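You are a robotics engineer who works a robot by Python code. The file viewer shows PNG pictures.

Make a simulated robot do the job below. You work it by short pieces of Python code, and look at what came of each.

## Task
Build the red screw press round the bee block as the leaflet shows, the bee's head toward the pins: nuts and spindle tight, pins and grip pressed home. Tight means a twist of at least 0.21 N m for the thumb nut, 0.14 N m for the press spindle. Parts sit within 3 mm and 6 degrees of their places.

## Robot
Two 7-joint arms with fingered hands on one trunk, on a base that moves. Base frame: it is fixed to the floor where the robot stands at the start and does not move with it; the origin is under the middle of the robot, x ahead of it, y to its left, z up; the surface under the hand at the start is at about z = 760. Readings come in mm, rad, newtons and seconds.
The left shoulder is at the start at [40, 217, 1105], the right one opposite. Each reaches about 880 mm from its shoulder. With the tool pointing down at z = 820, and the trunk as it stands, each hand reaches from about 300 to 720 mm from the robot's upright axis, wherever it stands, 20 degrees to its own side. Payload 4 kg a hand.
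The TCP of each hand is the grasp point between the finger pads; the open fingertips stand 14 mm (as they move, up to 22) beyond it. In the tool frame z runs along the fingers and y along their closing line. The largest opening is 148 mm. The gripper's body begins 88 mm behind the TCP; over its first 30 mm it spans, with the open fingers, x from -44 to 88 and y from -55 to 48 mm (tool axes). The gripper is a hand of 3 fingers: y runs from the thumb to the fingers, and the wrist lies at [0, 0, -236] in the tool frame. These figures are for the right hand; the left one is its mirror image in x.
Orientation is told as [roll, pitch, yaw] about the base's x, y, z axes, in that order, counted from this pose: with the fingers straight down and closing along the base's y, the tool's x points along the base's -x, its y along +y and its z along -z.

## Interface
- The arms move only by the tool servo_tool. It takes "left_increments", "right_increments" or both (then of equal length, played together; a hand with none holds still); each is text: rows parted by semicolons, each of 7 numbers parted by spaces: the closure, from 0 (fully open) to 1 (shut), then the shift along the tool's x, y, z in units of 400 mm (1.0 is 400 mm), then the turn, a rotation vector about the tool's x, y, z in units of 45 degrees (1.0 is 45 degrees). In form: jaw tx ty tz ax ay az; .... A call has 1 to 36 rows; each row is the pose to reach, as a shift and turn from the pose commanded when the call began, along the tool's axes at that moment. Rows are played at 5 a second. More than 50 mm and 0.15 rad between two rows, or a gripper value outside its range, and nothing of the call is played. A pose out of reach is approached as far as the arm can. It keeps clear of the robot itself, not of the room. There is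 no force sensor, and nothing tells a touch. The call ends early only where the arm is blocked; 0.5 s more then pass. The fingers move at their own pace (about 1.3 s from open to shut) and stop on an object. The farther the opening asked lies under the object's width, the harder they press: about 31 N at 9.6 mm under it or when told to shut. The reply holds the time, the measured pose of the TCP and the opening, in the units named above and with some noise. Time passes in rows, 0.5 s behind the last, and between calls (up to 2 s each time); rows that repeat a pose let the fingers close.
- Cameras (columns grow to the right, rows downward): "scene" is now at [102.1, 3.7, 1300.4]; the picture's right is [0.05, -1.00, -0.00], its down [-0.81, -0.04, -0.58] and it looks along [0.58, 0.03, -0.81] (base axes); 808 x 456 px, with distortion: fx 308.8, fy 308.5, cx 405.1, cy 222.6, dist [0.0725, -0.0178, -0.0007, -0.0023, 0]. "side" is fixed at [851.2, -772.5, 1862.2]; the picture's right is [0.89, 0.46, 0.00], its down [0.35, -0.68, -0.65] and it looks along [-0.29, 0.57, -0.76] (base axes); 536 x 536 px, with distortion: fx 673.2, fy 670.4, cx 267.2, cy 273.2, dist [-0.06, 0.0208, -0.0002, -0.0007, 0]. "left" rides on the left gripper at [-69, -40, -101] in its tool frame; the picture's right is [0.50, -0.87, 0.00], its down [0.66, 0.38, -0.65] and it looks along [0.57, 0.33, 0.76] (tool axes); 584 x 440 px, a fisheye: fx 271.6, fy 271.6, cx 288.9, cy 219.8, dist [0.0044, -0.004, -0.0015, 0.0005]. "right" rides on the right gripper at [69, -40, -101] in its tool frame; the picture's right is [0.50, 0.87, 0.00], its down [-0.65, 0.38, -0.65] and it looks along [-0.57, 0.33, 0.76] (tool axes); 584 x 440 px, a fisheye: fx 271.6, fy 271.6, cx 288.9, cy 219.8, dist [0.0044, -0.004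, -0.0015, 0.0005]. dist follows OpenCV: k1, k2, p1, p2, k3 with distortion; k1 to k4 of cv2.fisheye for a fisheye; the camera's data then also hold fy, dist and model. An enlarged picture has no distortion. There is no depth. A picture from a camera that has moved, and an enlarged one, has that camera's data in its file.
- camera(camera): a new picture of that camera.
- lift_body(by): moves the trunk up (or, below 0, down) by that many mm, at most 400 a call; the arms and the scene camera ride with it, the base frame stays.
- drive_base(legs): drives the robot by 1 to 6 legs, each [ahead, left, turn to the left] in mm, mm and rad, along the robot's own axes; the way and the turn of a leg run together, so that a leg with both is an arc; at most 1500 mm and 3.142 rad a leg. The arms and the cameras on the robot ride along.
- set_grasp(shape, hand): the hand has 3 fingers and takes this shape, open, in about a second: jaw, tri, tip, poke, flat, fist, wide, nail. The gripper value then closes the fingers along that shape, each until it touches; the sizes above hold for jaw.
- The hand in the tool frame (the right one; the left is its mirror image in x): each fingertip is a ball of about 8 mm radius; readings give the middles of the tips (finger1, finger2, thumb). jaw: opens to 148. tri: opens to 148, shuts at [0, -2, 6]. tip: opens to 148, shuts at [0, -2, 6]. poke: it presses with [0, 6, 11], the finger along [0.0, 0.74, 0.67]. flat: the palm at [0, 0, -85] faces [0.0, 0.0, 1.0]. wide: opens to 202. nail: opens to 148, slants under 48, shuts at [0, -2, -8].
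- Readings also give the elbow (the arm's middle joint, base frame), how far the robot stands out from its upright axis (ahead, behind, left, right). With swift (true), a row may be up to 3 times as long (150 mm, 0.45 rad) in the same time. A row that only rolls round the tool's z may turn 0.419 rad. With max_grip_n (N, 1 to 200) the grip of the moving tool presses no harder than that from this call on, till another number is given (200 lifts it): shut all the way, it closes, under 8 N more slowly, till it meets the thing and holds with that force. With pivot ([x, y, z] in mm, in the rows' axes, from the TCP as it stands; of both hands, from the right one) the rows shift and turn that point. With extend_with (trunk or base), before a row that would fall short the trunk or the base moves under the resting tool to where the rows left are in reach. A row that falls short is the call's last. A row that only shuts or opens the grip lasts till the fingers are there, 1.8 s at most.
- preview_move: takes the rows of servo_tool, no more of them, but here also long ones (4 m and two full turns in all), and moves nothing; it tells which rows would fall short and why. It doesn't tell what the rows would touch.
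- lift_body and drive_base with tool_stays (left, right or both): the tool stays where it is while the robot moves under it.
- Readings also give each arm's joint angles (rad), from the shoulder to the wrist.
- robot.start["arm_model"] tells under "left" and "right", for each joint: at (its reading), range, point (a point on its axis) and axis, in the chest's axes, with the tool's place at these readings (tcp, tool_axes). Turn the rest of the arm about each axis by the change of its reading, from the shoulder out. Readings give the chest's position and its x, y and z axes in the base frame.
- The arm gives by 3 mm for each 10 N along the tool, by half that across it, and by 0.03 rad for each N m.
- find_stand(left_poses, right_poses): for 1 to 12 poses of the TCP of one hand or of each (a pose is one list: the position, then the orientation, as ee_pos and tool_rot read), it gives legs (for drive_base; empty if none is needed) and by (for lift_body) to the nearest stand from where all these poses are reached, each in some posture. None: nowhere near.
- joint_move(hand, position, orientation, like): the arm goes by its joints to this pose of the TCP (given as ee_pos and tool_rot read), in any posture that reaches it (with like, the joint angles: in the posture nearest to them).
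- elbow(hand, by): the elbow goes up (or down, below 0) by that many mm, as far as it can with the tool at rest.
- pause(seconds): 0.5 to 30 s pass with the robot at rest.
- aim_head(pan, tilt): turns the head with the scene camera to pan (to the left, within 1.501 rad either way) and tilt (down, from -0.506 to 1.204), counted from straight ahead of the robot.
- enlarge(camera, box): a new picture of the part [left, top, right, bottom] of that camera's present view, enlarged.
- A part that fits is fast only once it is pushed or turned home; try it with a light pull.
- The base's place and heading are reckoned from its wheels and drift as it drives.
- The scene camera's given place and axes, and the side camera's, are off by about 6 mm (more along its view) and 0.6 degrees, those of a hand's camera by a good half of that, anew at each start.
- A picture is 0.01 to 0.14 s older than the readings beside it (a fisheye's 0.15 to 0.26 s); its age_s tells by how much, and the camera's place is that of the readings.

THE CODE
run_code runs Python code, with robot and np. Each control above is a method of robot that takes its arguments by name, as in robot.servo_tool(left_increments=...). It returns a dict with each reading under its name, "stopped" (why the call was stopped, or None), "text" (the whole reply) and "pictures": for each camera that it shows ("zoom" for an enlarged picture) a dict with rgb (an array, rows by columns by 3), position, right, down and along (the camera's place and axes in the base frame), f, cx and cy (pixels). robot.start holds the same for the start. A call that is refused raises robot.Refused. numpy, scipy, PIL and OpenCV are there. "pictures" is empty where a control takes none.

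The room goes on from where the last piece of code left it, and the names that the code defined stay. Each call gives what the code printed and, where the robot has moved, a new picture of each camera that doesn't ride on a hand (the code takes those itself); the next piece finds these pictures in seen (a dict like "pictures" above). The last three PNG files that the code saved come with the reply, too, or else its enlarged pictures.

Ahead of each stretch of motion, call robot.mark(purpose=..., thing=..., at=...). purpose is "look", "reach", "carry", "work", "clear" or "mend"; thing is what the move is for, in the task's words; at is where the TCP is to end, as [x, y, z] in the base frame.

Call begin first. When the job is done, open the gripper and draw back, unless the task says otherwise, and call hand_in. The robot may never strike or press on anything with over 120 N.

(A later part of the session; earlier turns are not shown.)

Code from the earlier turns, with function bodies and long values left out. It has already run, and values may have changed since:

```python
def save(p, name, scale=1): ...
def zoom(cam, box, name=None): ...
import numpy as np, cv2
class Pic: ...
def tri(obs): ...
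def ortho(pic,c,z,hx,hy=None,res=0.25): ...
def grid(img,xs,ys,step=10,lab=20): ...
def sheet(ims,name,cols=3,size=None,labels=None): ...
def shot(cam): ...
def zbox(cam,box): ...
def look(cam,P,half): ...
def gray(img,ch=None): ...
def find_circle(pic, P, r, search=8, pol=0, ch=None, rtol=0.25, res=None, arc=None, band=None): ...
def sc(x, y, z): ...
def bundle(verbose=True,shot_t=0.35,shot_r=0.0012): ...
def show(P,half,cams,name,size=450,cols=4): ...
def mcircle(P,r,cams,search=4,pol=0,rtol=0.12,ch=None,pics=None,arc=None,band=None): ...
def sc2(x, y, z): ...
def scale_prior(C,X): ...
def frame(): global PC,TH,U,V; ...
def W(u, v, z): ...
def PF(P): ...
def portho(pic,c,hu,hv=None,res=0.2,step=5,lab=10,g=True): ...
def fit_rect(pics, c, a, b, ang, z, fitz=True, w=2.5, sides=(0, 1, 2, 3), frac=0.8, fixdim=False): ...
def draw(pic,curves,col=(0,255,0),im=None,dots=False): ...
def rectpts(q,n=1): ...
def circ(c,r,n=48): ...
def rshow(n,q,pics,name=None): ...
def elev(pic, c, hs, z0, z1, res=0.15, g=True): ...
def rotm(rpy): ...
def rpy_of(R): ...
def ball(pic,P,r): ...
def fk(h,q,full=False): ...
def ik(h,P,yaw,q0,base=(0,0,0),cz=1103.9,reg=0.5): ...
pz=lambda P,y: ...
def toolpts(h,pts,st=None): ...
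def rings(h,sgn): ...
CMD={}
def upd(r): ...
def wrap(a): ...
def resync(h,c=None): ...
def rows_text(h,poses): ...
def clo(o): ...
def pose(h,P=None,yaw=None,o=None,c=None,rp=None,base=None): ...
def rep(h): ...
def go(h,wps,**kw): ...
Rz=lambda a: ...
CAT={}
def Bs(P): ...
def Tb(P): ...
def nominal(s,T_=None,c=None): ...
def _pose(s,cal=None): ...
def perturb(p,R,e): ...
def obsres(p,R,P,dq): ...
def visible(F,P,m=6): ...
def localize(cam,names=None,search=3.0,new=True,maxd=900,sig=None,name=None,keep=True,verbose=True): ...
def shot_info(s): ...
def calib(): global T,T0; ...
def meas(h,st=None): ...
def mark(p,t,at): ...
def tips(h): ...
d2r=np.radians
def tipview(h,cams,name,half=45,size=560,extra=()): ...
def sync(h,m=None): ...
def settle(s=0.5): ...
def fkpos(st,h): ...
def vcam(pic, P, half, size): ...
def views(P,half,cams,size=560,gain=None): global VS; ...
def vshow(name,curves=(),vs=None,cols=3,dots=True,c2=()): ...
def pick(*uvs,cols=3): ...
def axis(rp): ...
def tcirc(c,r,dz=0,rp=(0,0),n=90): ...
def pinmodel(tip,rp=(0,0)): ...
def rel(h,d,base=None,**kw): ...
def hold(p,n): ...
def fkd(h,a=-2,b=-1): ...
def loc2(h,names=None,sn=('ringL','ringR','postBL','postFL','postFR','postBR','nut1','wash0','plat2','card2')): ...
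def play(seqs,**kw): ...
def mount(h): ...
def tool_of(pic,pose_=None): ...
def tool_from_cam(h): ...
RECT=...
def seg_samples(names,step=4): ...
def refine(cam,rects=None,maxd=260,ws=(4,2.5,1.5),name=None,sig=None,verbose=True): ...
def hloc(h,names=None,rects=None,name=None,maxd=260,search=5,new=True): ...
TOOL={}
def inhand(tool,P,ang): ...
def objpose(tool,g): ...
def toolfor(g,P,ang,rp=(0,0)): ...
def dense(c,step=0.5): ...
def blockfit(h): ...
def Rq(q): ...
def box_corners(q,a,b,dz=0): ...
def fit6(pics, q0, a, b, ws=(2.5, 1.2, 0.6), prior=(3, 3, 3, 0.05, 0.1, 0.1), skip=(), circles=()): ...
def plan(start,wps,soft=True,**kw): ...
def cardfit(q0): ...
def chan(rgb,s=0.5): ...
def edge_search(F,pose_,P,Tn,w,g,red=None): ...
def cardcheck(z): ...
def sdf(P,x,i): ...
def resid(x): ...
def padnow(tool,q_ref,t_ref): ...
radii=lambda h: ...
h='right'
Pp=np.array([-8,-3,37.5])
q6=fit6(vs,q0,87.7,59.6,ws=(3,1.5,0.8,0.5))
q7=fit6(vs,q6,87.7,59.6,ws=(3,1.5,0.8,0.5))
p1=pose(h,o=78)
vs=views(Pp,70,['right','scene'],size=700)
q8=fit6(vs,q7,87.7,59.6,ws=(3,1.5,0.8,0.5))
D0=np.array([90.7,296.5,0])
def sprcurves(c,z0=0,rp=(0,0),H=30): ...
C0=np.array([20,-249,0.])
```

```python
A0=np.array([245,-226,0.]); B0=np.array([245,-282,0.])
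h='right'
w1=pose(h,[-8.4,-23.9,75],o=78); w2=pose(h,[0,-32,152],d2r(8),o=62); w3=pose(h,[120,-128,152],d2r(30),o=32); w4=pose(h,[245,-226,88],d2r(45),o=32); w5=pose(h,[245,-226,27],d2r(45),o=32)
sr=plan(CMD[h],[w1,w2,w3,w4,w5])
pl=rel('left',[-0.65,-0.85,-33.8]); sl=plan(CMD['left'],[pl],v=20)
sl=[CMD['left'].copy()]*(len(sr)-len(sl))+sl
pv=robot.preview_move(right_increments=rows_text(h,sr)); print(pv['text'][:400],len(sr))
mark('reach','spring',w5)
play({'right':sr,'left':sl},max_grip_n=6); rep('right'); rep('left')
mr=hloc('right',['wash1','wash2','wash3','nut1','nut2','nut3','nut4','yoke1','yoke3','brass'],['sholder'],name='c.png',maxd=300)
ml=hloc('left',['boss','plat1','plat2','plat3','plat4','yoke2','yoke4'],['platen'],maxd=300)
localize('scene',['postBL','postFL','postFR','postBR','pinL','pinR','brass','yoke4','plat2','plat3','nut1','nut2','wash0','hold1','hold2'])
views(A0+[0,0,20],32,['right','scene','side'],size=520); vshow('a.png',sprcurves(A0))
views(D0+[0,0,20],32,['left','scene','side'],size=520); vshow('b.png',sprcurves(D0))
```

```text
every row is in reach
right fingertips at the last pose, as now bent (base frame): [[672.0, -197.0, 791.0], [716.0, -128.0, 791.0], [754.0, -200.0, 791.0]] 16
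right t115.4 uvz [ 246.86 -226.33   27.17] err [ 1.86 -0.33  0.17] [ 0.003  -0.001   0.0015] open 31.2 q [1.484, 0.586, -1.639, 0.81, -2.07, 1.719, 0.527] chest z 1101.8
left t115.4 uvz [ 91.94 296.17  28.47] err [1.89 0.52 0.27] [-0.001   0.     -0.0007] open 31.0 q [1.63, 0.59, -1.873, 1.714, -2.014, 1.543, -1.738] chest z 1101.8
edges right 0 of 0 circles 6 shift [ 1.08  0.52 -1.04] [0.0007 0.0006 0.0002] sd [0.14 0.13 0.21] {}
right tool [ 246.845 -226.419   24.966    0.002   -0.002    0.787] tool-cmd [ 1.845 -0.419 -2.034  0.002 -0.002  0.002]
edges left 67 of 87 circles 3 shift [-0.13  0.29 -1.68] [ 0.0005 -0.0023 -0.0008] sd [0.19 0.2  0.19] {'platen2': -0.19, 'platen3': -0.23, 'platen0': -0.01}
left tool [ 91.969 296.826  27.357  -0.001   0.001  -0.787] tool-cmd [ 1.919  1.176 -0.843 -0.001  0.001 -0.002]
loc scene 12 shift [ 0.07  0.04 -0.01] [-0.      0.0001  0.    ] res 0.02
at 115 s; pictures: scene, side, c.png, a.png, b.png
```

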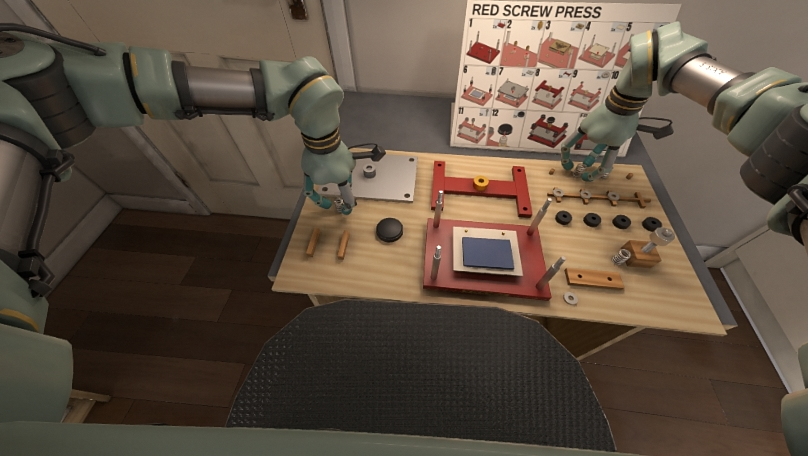

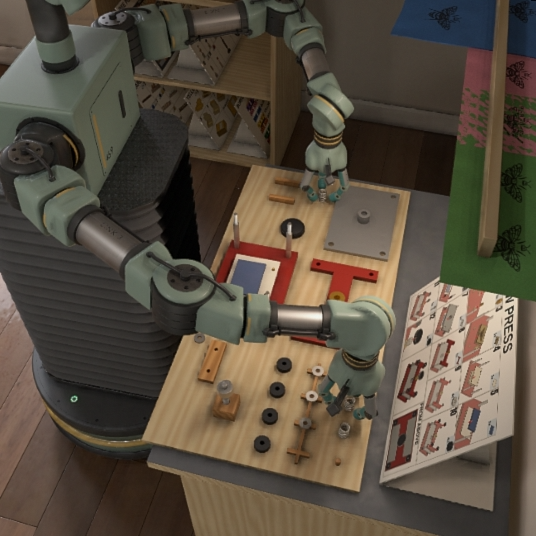

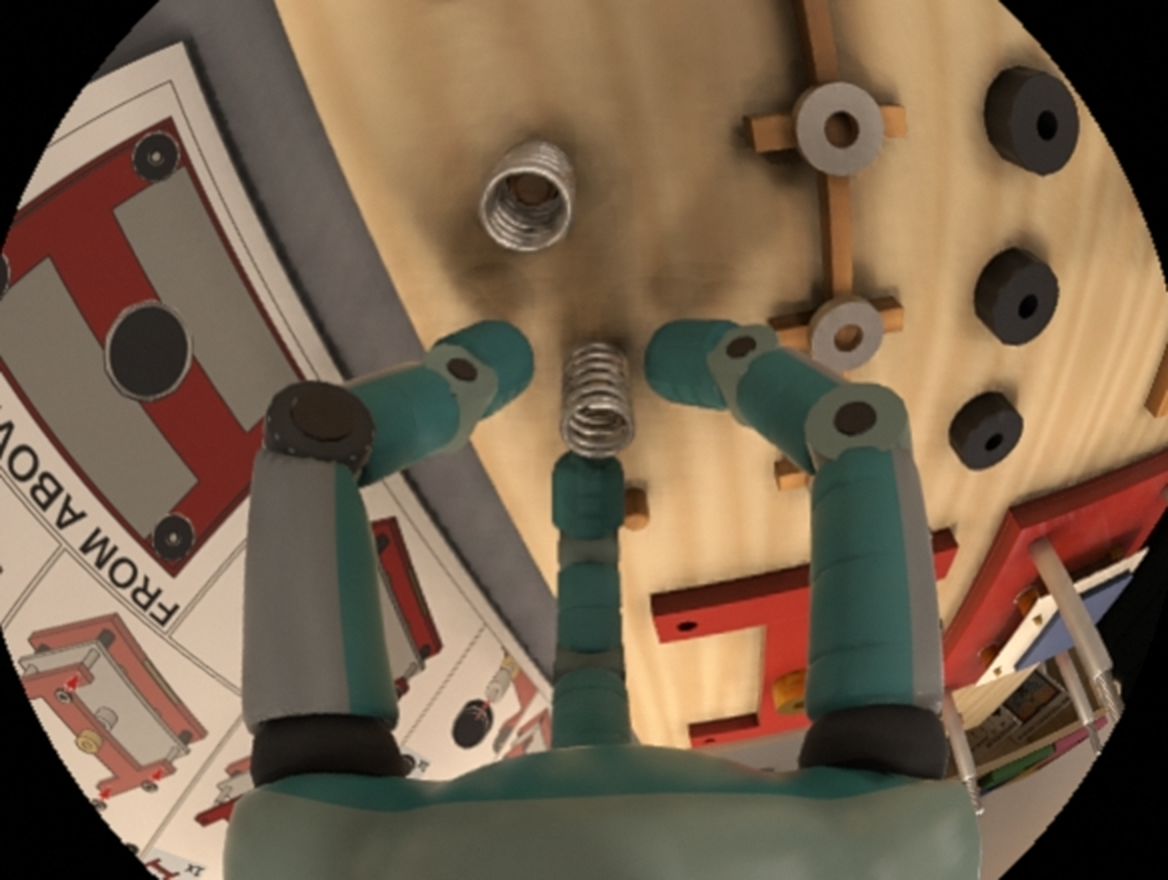

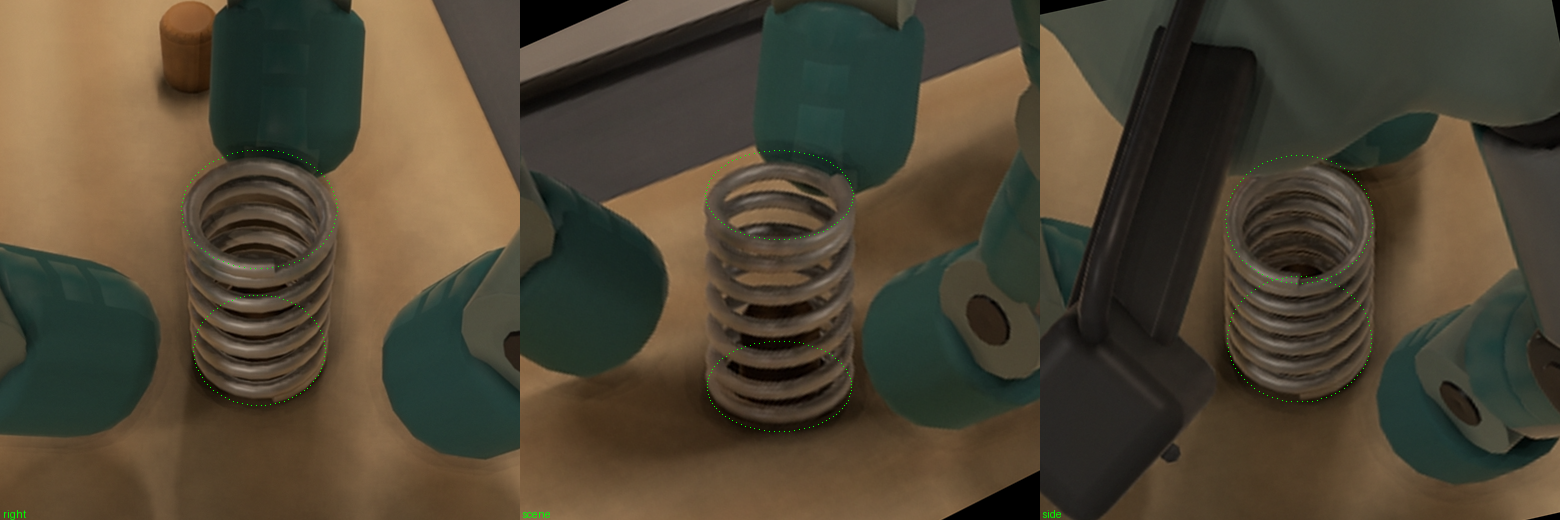

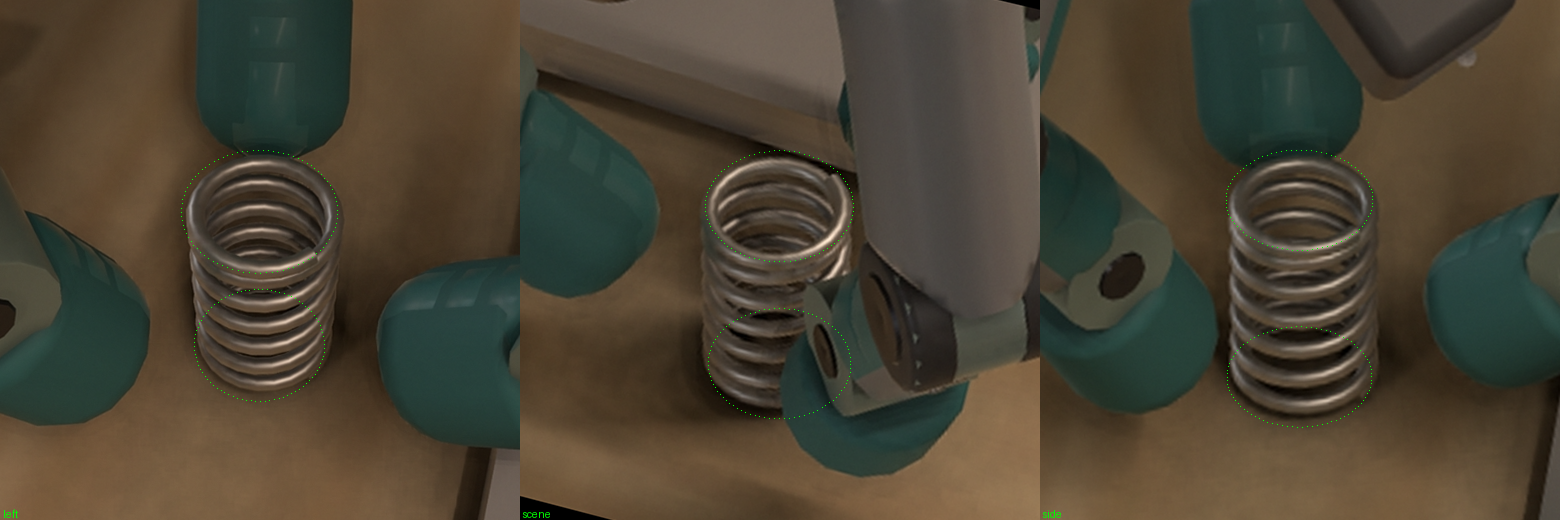

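```python
pr=rel('right',[-1.8,0.4,1.7],o=24); pl=rel('left',[-0.8,0,-0.6],o=24)
mark('reach','spring',pr)
play({'right':[pr,pose('right',c=1,base=pr)],'left':[pl,pose('left',c=1,base=pl)]},max_grip_n=6); rep('right'); rep('left'); print(radii('right'),radii('left'))
SC=['postBL','postFL','postFR','postBR','pinL','pinR','brass','yoke4','plat2','plat3','nut1','nut2','wash0','hold1','hold2']
mr=hloc('right',['wash1','wash2','wash3','nut1','nut2','nut3','nut4','yoke1','yoke3','brass'],['sholder'],maxd=300)
ml=hloc('left',['boss','plat1','plat2','plat3','plat4','yoke2','yoke4'],['platen'],maxd=300)
localize('scene',SC)
views(A0+[0,0,20],32,['right','scene','side'],size=520); vshow('a.png',sprcurves(A0))
views(D0+[0,0,20],32,['left','scene','side'],size=520); vshow('b.png',sprcurves(D0))
```

```text
right t117.1 uvz [ 243.52 -226.99   27.37] err [ 0.32 -1.39 -1.33] [ 0.003  -0.001   0.0015] open 13.2 q [1.485, 0.599, -1.639, 0.838, -2.072, 1.721, 0.541] chest z 1101.7
left t117.1 uvz [ 90.49 295.69  27.57] err [ 1.24  0.04 -0.03] [-0.001   0.     -0.0007] open 15.2 q [1.628, 0.59, -1.873, 1.723, -2.018, 1.541, -1.731] chest z 1101.7
[14.8, 15.5, 14.2] [15.1, 14.6, 13.9]
edges right 0 of 0 circles 7 shift [ 0.69 -0.41 -0.18] [-0.0002  0.0011  0.0018] sd [0.13 0.1  0.17] {}
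right tool [ 243.257 -225.992   26.634    0.002   -0.002    0.787] tool-cmd [ 0.057 -0.392 -2.066  0.002 -0.002  0.002]
edges left 64 of 87 circles 2 shift [ 1.03 -0.42 -0.33] [ 0.0009  0.001  -0.0024] sd [0.22 0.19 0.25] {'platen2': 0.0, 'platen3': -0.09, 'platen0': 0.0}
left tool [ 89.945 296.306  26.436  -0.002   0.003  -0.787] tool-cmd [ 0.695  0.656 -1.164 -0.002  0.003 -0.002]
loc scene 12 shift [-0.03 -0.01  0.  ] [-0.      0.0001  0.    ] res 0.03
at 117 s; pictures: scene, side, a.png, b.png
```

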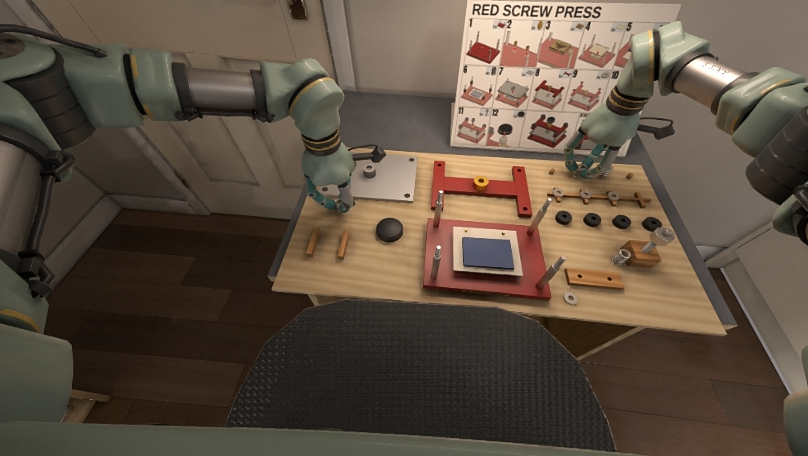

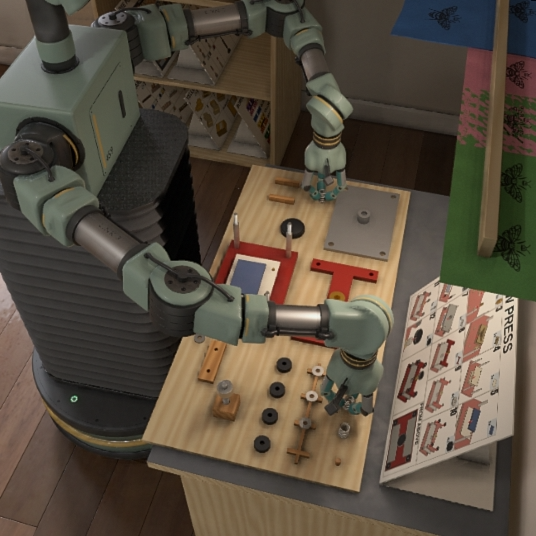

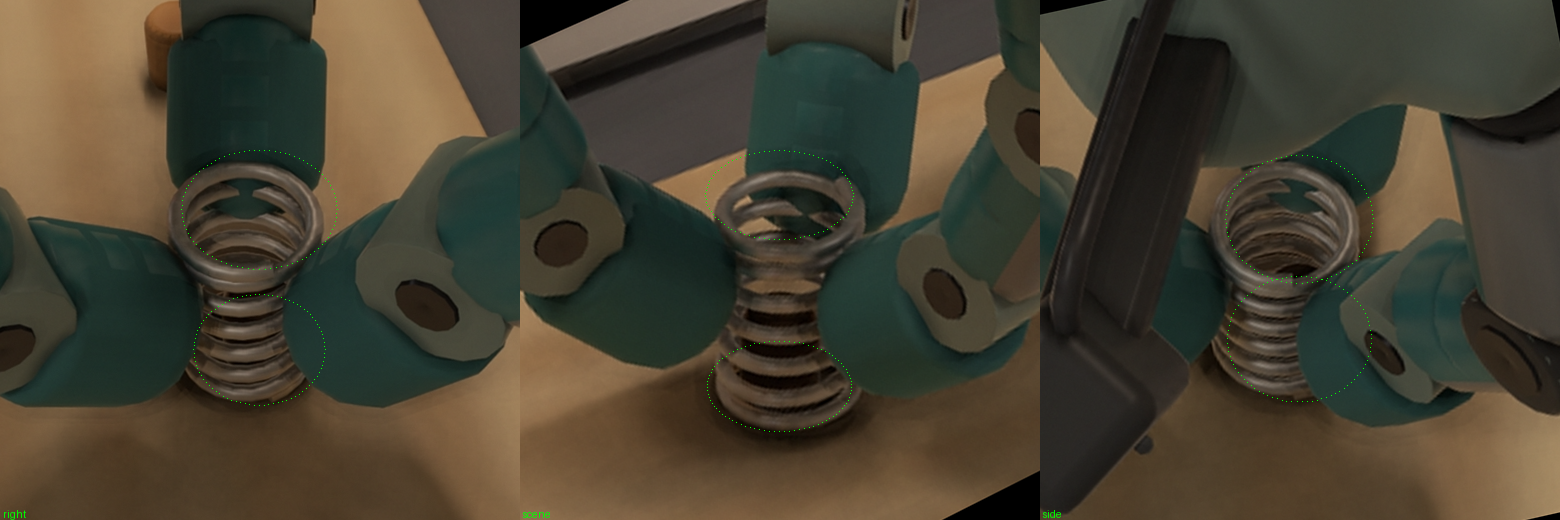

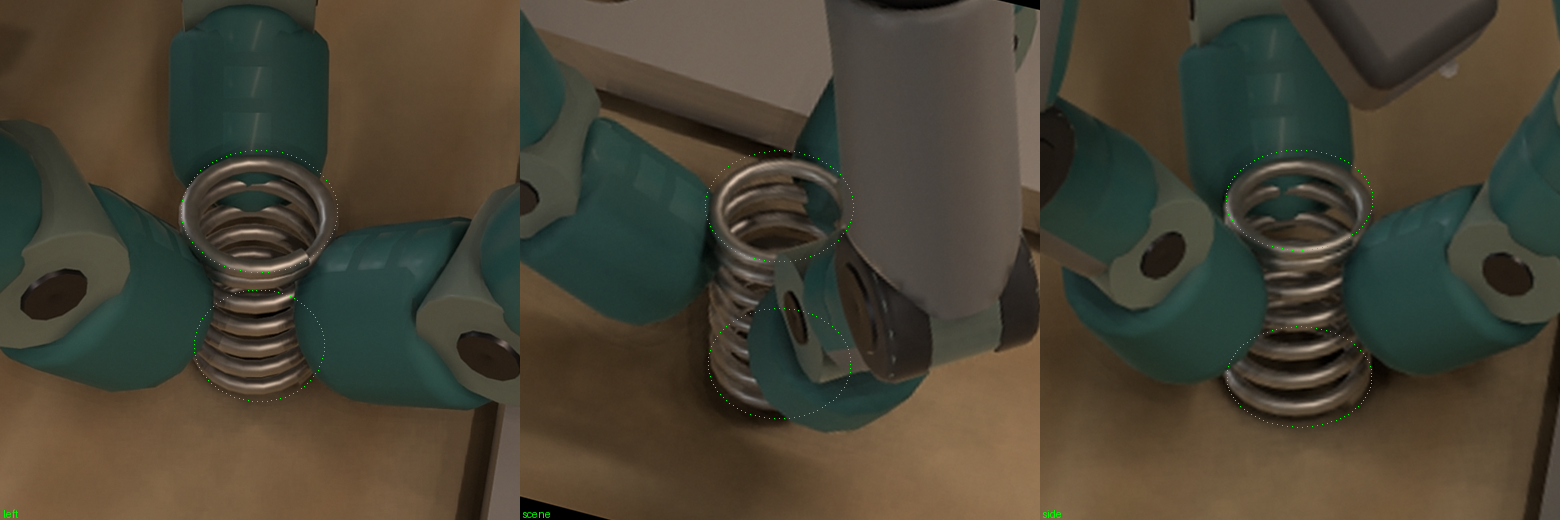

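```python
h='right'
sr=plan(CMD[h],[rel(h,[0.8,0,45]),pose(h,[175,-176,160],d2r(34)),pose(h,[57,-92,165],d2r(15)),pose(h,[57,-92,153],d2r(15))])
h='left'
sl=plan(CMD[h],[rel(h,[0,0,45]),pose(h,[35,220,160]),pose(h,[-57,92,165]),pose(h,[-57,92,153])])
print(len(sr),len(sl))
pv=robot.preview_move(right_increments=rows_text('right',sr+[sr[-1]]*max(0,len(sl)-len(sr))),left_increments=rows_text('left',sl+[sl[-1]]*max(0,len(sr)-len(sl)))); print(pv['text'][:400])
assert 'every row is in reach' in pv['text']
mark('carry','spring',sr[-1])
play({'right':sr,'left':sl},max_grip_n=6); rep('right'); rep('left'); print(radii('right'),radii('left'))
PRESS=['postBL','postBR','postFL','postFR','pinL','pinR','brass','yoke1','yoke2','yoke3','yoke4','hold1','hold2','wash0','nut1','nut2','wash1','plat2','boss']
mr=hloc('right',[n for n in PRESS if n!='postBR'],['base','card','holder'],maxd=330,name='c.png')
ml=hloc('left',[n for n in PRESS if n!='postFL'],['base','card','platen'],maxd=330)
localize('scene',[n for n in SC if n not in('postBR','postFL')])
def postcurves(n):
    P=CAT[n]['P']; return [tcirc(P,3),tcirc([P[0],P[1],91],6)]
def sprview(h,post,name,off=(0,0),dz=26.5,cams=None,half=32):
    m=TOOL[h]; c=m[:3]+[off[0],off[1],-dz]
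    views(c+[0,0,6],half,cams or [h,'scene','side'],size=520); vshow(name,sprcurves(c,c[2]),c2=postcurves(post))
sprview('right','postBR','a.png'); sprview('left','postFL','b.png',(0.45,0))
```

```text
12 12
every row is in reach
left fingertips at the last pose, as now bent (base frame): [[361.0, 67.0, 917.0], [339.0, 80.0, 918.0], [339.0, 55.0, 918.0]]
right fingertips at the last pose, as now bent (base frame): [[485.0, -88.0, 917.0], [508.0, -75.0, 917.0], [507.0, -100.0, 917.0]]
right t120.4 uvz [ 56.87 -93.81 152.27] err [-0.13 -1.81 -0.73] [-0.003   0.003   0.0011] open 14.9 q [1.651, 0.803, -1.484, 1.95, -2.175, 2.08, 1.801] chest z 1103.2
left t120.4 uvz [-58.17  92.03 152.97] err [-1.17  0.03 -0.03] [-0.001   0.002  -0.0007] open 15.2 q [1.817, 0.161, -1.628, 2.037, -1.899, 1.74, -1.082] chest z 1103.2
[14.0, 15.5, 14.2] [15.4, 14.6, 13.9]
edges right 83 of 233 circles 8 shift [ 0.18 -2.06  0.52] [-0.0002 -0.0003 -0.0003] sd [0.12 0.1  0.07] {'base1': 0.19, 'base2': -0.11, 'card0': -0.1}
right tool [ 56.717 -93.729 152.156  -0.001   0.003   0.263] tool-cmd [-0.283 -1.729 -0.844 -0.001  0.003  0.001]
edges left 67 of 147 circles 3 shift [-0.03  0.73 -0.61] [ 0.0007 -0.0004 -0.0019] sd [0.18 0.19 0.18] {'platen2': -0.18, 'base2': -0.2, 'base3': -0.04}
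left tool [-58.593  92.432 152.695  -0.      0.002  -0.788] tool-cmd [-1.593  0.432 -0.305 -0.     0.002 -0.002]
loc scene 8 shift [ 0.03 -0.01 -0.02] [0.     0.0001 0.    ] res 0.03
at 120 s; pictures: scene, side, c.png, a.png, b.png
```

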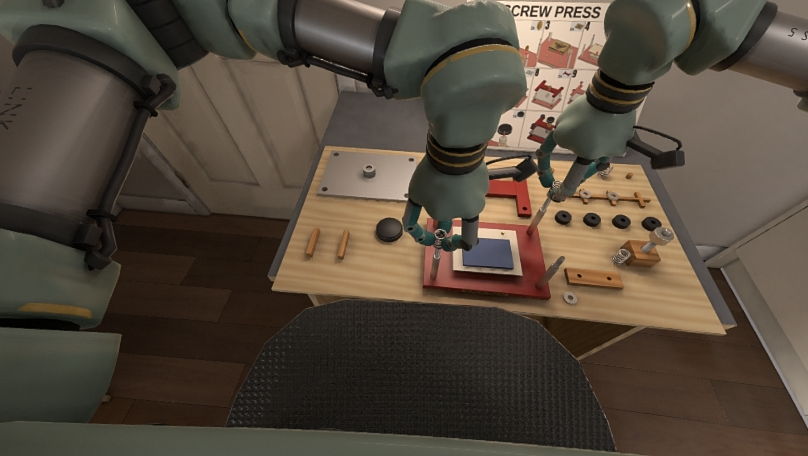

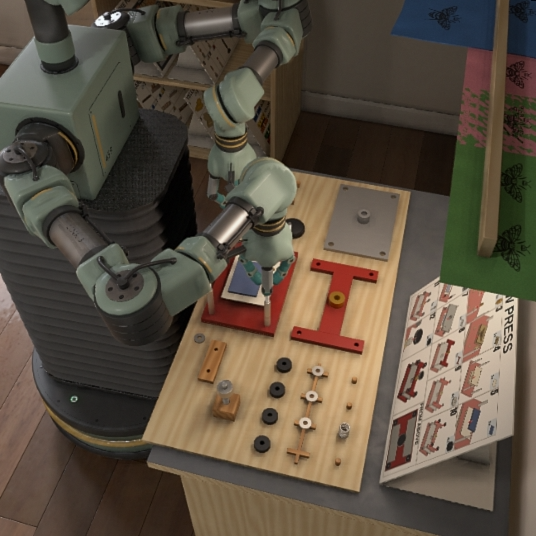

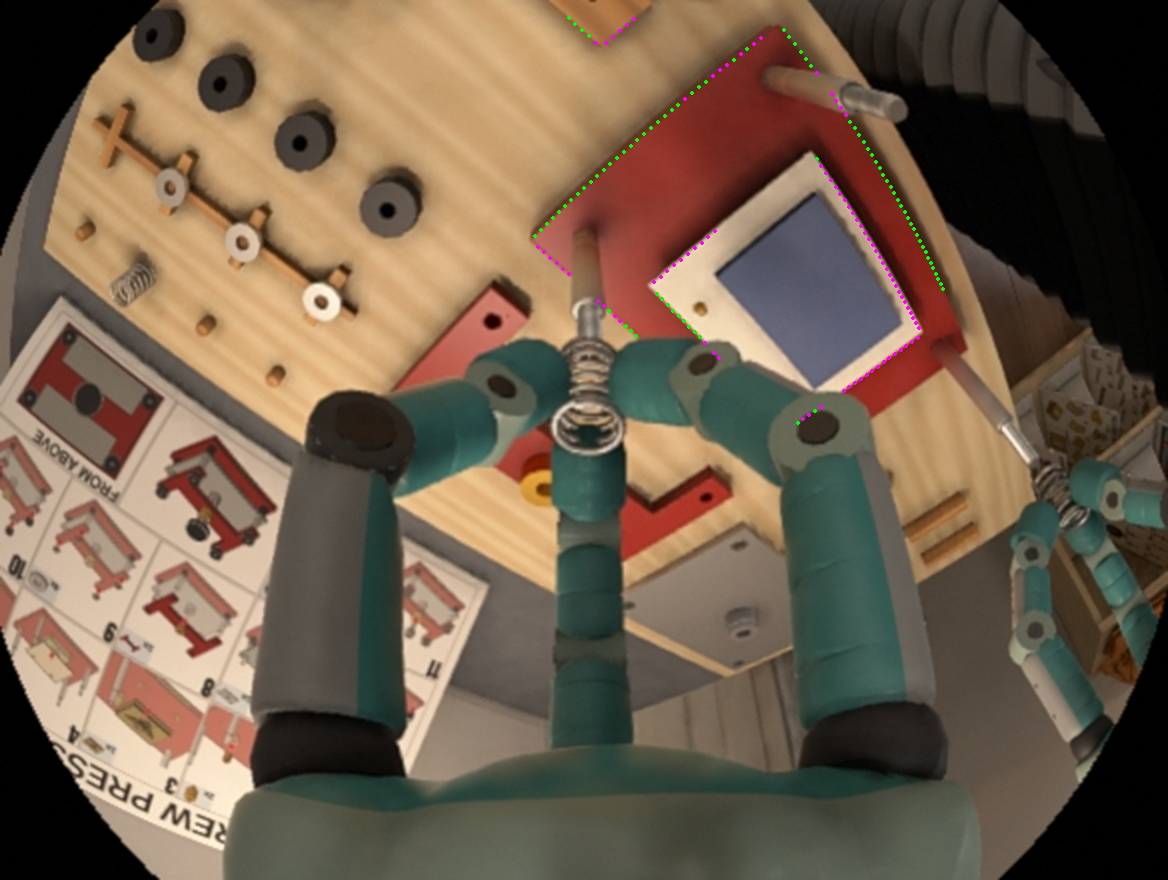

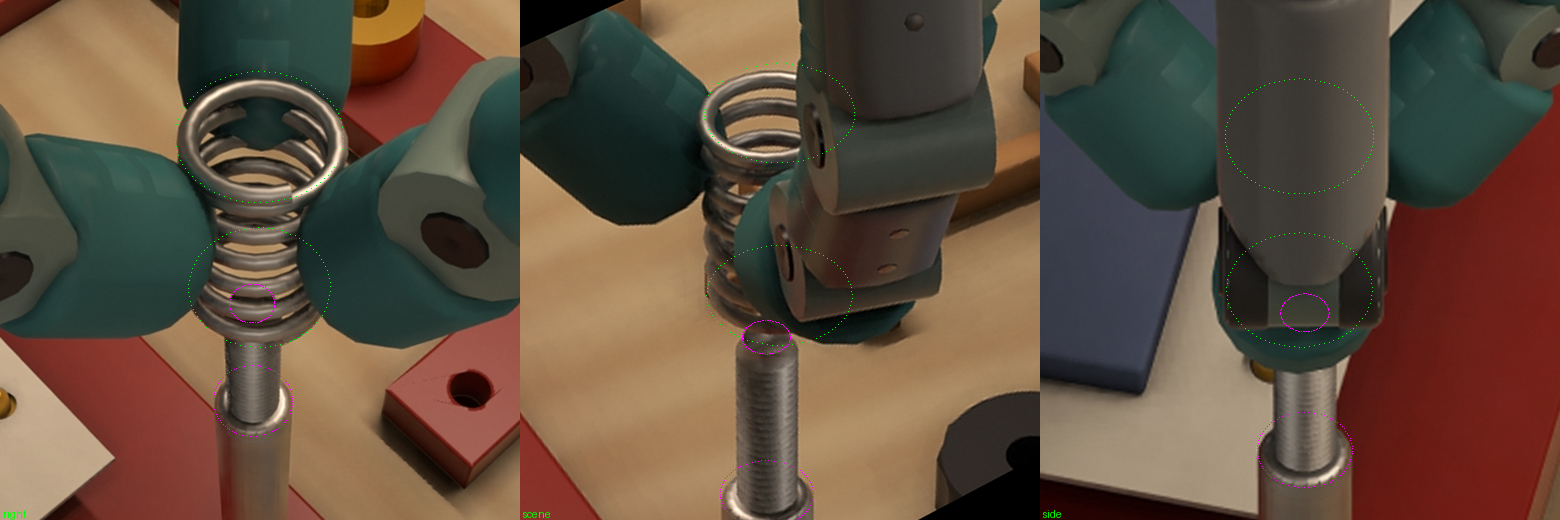

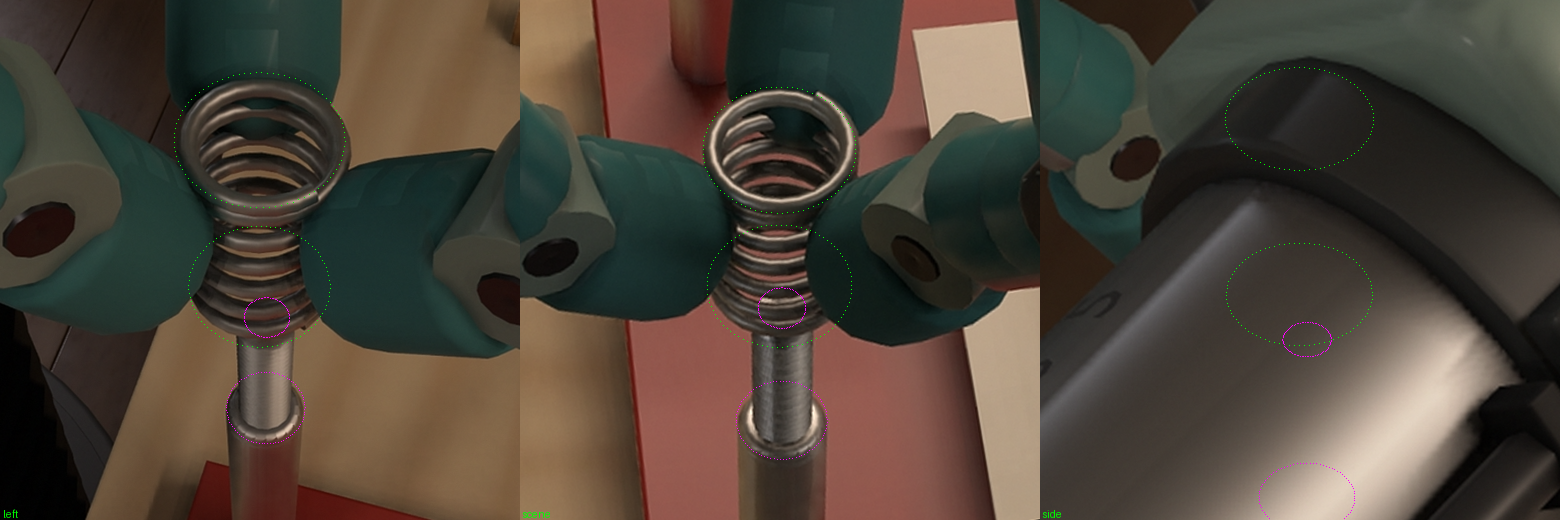

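```python
def aim(h,target,gain=(1,1,1),**kw):
    d=(np.asarray(target,float)-TOOL[h][:3])*gain; return rel(h,d,**kw)
pr=aim('right',[57,-92,122]); pl=aim('left',[-57.45,92,122])
mark('carry','spring',pr)
def via(h,p,f=0.12):
    q=p.copy(); q[2]=CMD[h][2]+(p[2]-CMD[h][2])*f; return q
sr=plan(CMD['right'],[via('right',pr),pr],v=14,rnd=3); sl=plan(CMD['left'],[via('left',pl),pl],v=14,rnd=3)
play({'right':sr,'left':sl},max_grip_n=6); rep('right'); rep('left')
mr=hloc('right',[n for n in PRESS if n!='postBR'],['base','holder'],maxd=330)
ml=hloc('left',[n for n in PRESS if n!='postFL'],['base','platen'],maxd=330)
localize('scene',[n for n in SC if n not in('postBR','postFL')])
sprview('right','postBR','a.png'); sprview('left','postFL','b.png',(0.45,0))
```

```text
right t122.2 uvz [ 58.38 -92.21 122.57] err [ 1.1  -1.94 -0.27] [-0.003   0.003   0.0011] open 14.0 q [1.587, 0.803, -1.492, 1.957, -2.208, 2.03, 1.831] chest z 1103.2
left t122.2 uvz [-55.01  91.08 121.57] err [ 0.85 -0.49 -0.73] [-0.001   0.002  -0.0007] open 15.5 q [1.763, 0.154, -1.679, 2.039, -1.955, 1.7, -1.054] chest z 1103.2
edges right 86 of 140 circles 7 shift [ 1.79 -0.71 -0.28] [-0.0004  0.0002 -0.    ] sd [0.19 0.11 0.09] {'base1': 0.0, 'base2': -0.1, 'base0': -0.0}
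right tool [ 58.998 -92.02  122.611  -0.001   0.004   0.264] tool-cmd [ 1.715 -1.749 -0.234 -0.001  0.004  0.002]
edges left 89 of 120 circles 3 shift [-0.89 -1.13 -0.42] [ 0.0013 -0.001  -0.001 ] sd [0.13 0.19 0.14] {'platen2': -0.23, 'platen1': 0.33, 'base2': -0.06, 'base3': -0.09}
left tool [-56.62   91.207 121.363   0.      0.003  -0.787] tool-cmd [-0.763 -0.361 -0.942  0.     0.003 -0.002]
loc scene 8 shift [0.08 0.07 0.06] [0.     0.0002 0.0001] res 0.02
at 122 s; pictures: scene, side, a.png, b.png
```

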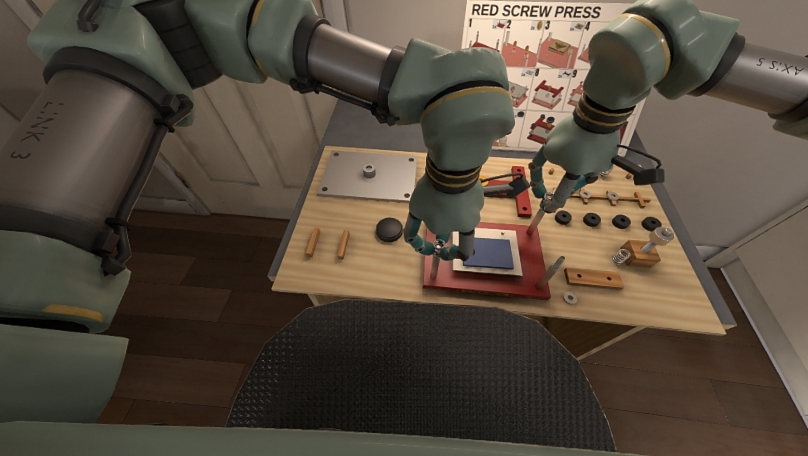

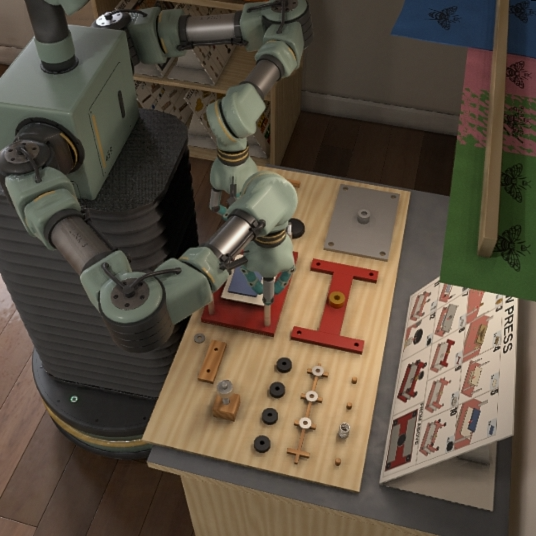

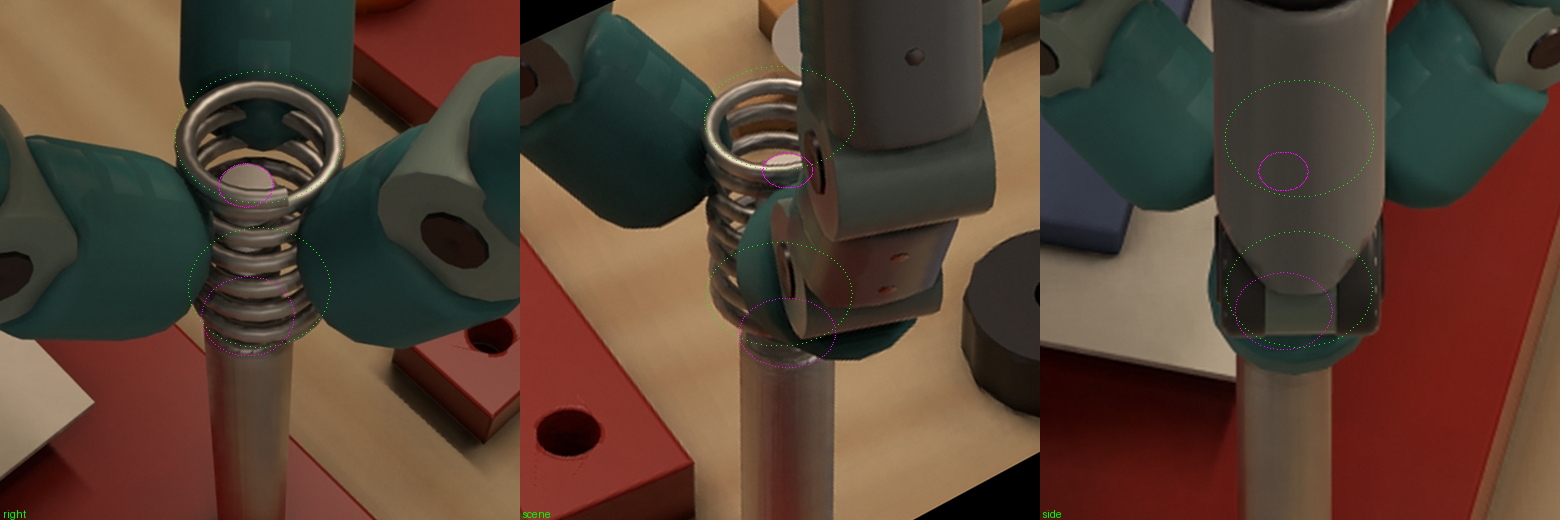

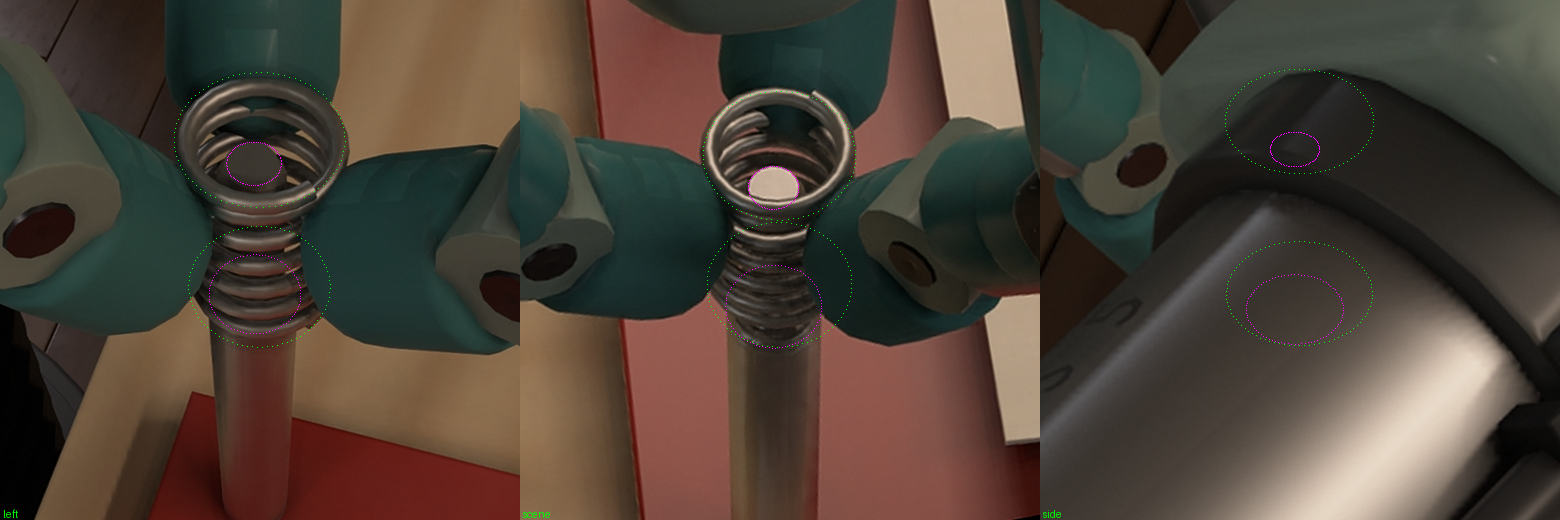

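```python
pr=aim('right',[57,-92,43.4],(0.8,1,1)); pl=aim('left',[-57.45,92,43.2],(0.8,0.8,1))
mark('carry','spring',pr)
def slide_rows(h,p,zs=(-1.5,-5,-10),v=20):
    out=[]
    for dz in zs:
        q=p.copy(); q[2]=CMD[h][2]+dz; out.append(q)
    return out+plan(out[-1],[p],v=v,acc=0.5)
play({'right':slide_rows('right',pr),'left':slide_rows('left',pl)},max_grip_n=6); rep('right'); rep('left'); print(radii('right'),radii('left'))
mr=hloc('right',[n for n in PRESS if n!='postBR'],['base','holder'],maxd=330)
ml=hloc('left',[n for n in PRESS if n!='postFL'],['base','platen','card'],maxd=330)
localize('scene',[n for n in SC if n not in('postBR','postFL')])
views([57,-92,30],36,['right','scene','side'],size=520); vshow('a.png',sprcurves([57,-92],16))
views([-57,92,30],36,['left','scene','side'],size=520); vshow('b.png',sprcurves([-57,92],16))
```

```text
right t124.5 uvz [ 56.39 -92.36  43.57] err [ 0.71 -2.11 -0.06] [-0.003   0.004   0.0021] open 12.6 q [1.419, 0.805, -1.518, 1.958, -2.302, 1.895, 1.897] chest z 1097.8
left t124.5 uvz [-56.43  92.03  44.07] err [ 0.09 -0.17 -0.07] [-0.001   0.002  -0.0007] open 14.3 q [1.625, 0.14, -1.789, 2.037, -2.105, 1.621, -0.991] chest z 1097.8
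[13.7, 15.5, 14.2] [14.3, 14.3, 13.7]
edges right 94 of 184 circles 7 shift [ 0.88 -0.27 -0.42] [-0.0004  0.001   0.0003] sd [0.13 0.1  0.13] {'base1': -0.3, 'base2': -0.16, 'base0': 0.0}
right tool [ 56.225 -91.813  42.511  -0.001   0.003   0.264] tool-cmd [ 0.54  -1.562 -1.123 -0.001  0.003  0.002]
edges left 104 of 177 circles 1 shift [-0.8   0.26  0.83] [ 0.0006 -0.0006 -0.0019] sd [0.37 0.42 0.28] {'platen2': -0.09, 'platen1': 0.19, 'base3': 0.03, 'base2': 0.03, 'base0': 0.26}
left tool [-57.168  92.751  44.224  -0.      0.002  -0.787] tool-cmd [-0.648  0.548  0.081 -0.     0.002 -0.002]
loc scene 7 shift [ 0.03 -0.01  0.09] [-0.      0.0001  0.0001] res 0.02 ['postFR', 'plat2', 'nut1', 'nut2', 'wash0', 'hold1', 'hold2']
at 124 s; pictures: scene, side, a.png, b.png
```

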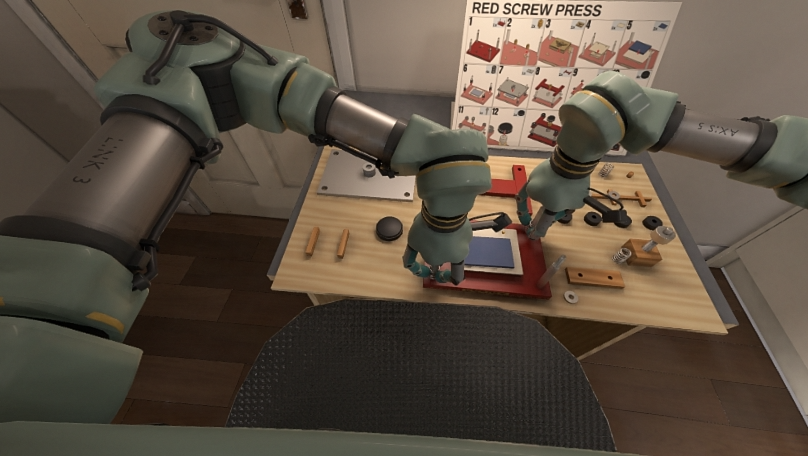

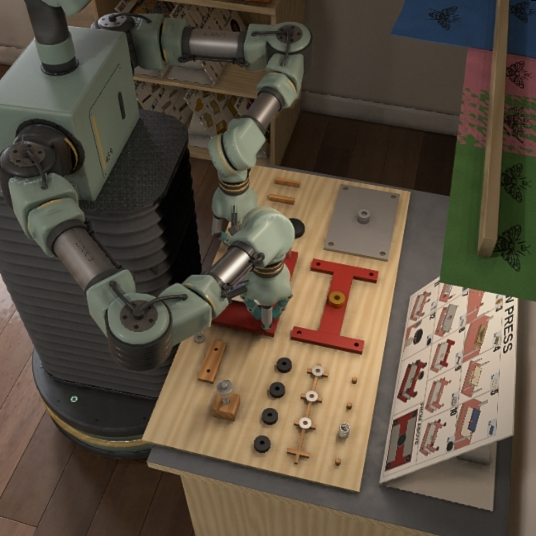

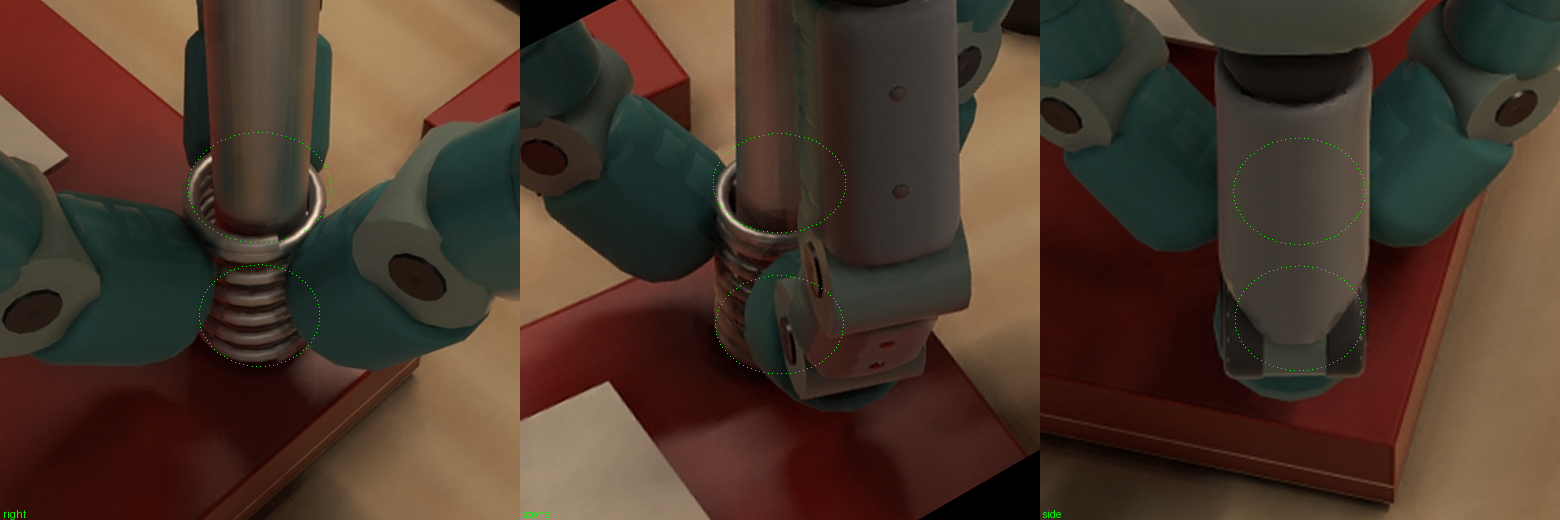

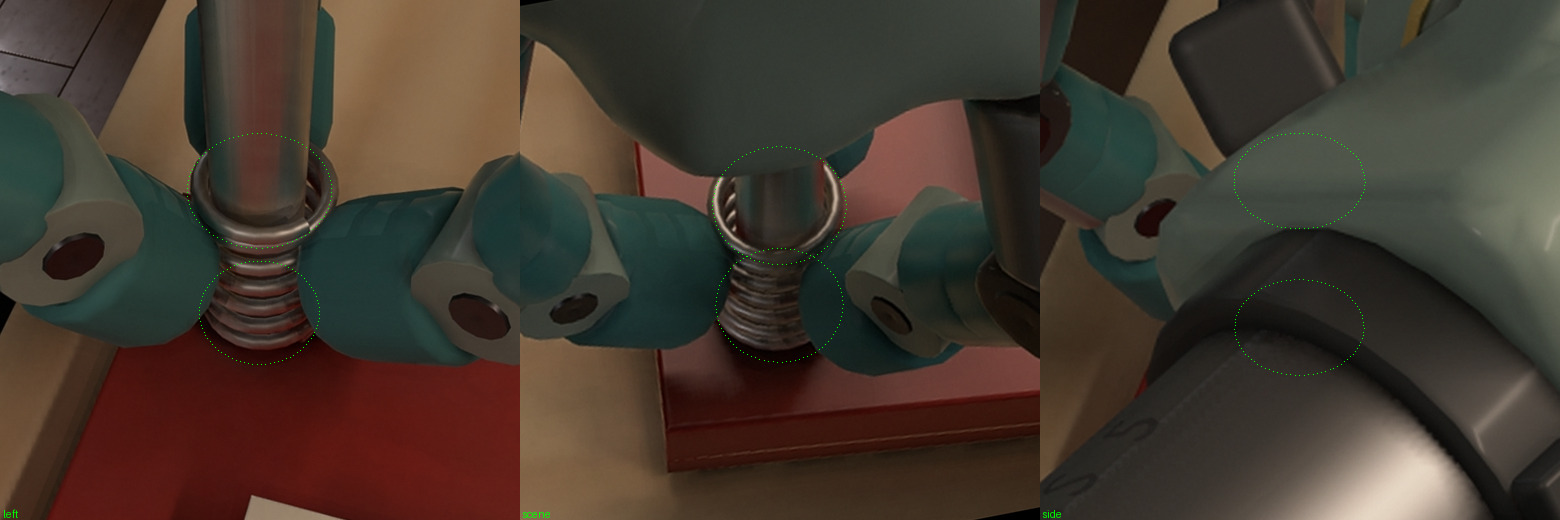

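```python
h='right'
o1=pose(h,o=30); sr=[o1]+plan(o1,[rel(h,[0.5,0,112],base=o1),pose(h,[150,-186,158],d2r(30),o=32),pose(h,[244,-282,88],d2r(45),o=32),pose(h,[244,-282,28.5],d2r(45),o=32)],rnd=22)
h='left'
o2=pose(h,o=30); sl=[o2]+plan(o2,[rel(h,[0,0,112],base=o2),pose(h,[70,175,158],d2r(-5),o=40),pose(h,[195,250,85],d2r(30),o=44),pose(h,[195,250,29],d2r(30),o=44)],rnd=22)
def prev(**k):
    n=max(len(s) for s in k.values()); pv=robot.preview_move(**{h+'_increments':rows_text(h,(list(s)+[s[-1]]*(n-len(s)))[:36]) for h,s in k.items()})
    ok='every row is in reach' in pv['text']; print('rows',{h:len(s) for h,s in k.items()},'ok' if ok else pv['text']); assert ok
prev(right=sr,left=sl)
print(np.array(sr)[:9,:3].round(0).tolist())
mark('clear','spring',sr[6])
mark('reach','spring',sr[-1])
play({'right':sr,'left':sl},max_grip_n=6); rep('right'); rep('left')
RA=['wash1','wash2','wash3','nut1','nut2','nut3','nut4','yoke1','yoke3','brass']
mr=hloc('right',RA,['sholder'],maxd=300)
ml=hloc('left',['boss','plat1','plat2','plat3','plat4','yoke2','yoke4','postBL'],['platen'],maxd=300,name='c.png')
localize('scene',SC)
views(B0+[0,0,20],32,['right','scene','side'],size=520); vshow('a.png',sprcurves(B0))
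ims=[]
for c in ([57,-92],[-57,92]):
    for v in views([c[0],c[1],30],30,['scene','side'],size=390): ims.append(draw(v,sprcurves(c,16),dots=True))
sheet(ims,'b.png',4)
```

```text
rows {'right': 16, 'left': 18} ok
[[56.0, -90.0, 44.0], [56.0, -90.0, 57.0], [56.0, -90.0, 84.0], [56.0, -90.0, 124.0], [68.0, -102.0, 156.0], [96.0, -131.0, 157.0], [124.0, -159.0, 157.0], [151.0, -187.0, 155.0], [177.0, -213.0, 138.0]]
right t130.1 uvz [ 243.88 -285.1    27.07] err [-0.12 -3.1  -1.43] [ 0.      0.001  -0.0045] open 30.7 q [1.494, 0.62, -1.669, 0.675, -2.023, 1.716, 0.363] chest z 1101.7
left t130.1 uvz [194.23 248.8   28.17] err [-0.77 -1.2  -0.83] [-0.001   0.002  -0.0027] open 43.5 q [1.543, 0.307, -1.747, 1.133, -2.018, 1.66, -0.771] chest z 1101.7
edges right 0 of 1 circles 6 shift [ 1.71 -0.09  0.12] [ 0.0012  0.0019 -0.0002] sd [0.16 0.1  0.2 ] {}
right tool [ 245.353 -285.036   27.318    0.002   -0.       0.782] tool-cmd [ 1.353 -3.036 -1.182  0.002 -0.    -0.004]
edges left 84 of 174 circles 5 shift [ 0.71 -0.22 -1.43] [ 0.0002 -0.0008 -0.0019] sd [0.12 0.12 0.07] {'platen3': 0.09, 'platen0': 0.17, 'platen1': -0.26}
left tool [194.347 249.729  27.498  -0.002   0.002   0.52 ] tool-cmd [-0.653 -0.271 -1.502 -0.002  0.002 -0.003]
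loc scene 12 shift [ 0.09  0.08 -0.04] [-0.0001  0.0001  0.0001] res 0.03
at 130 s; pictures: scene, side, c.png, a.png, b.png
```

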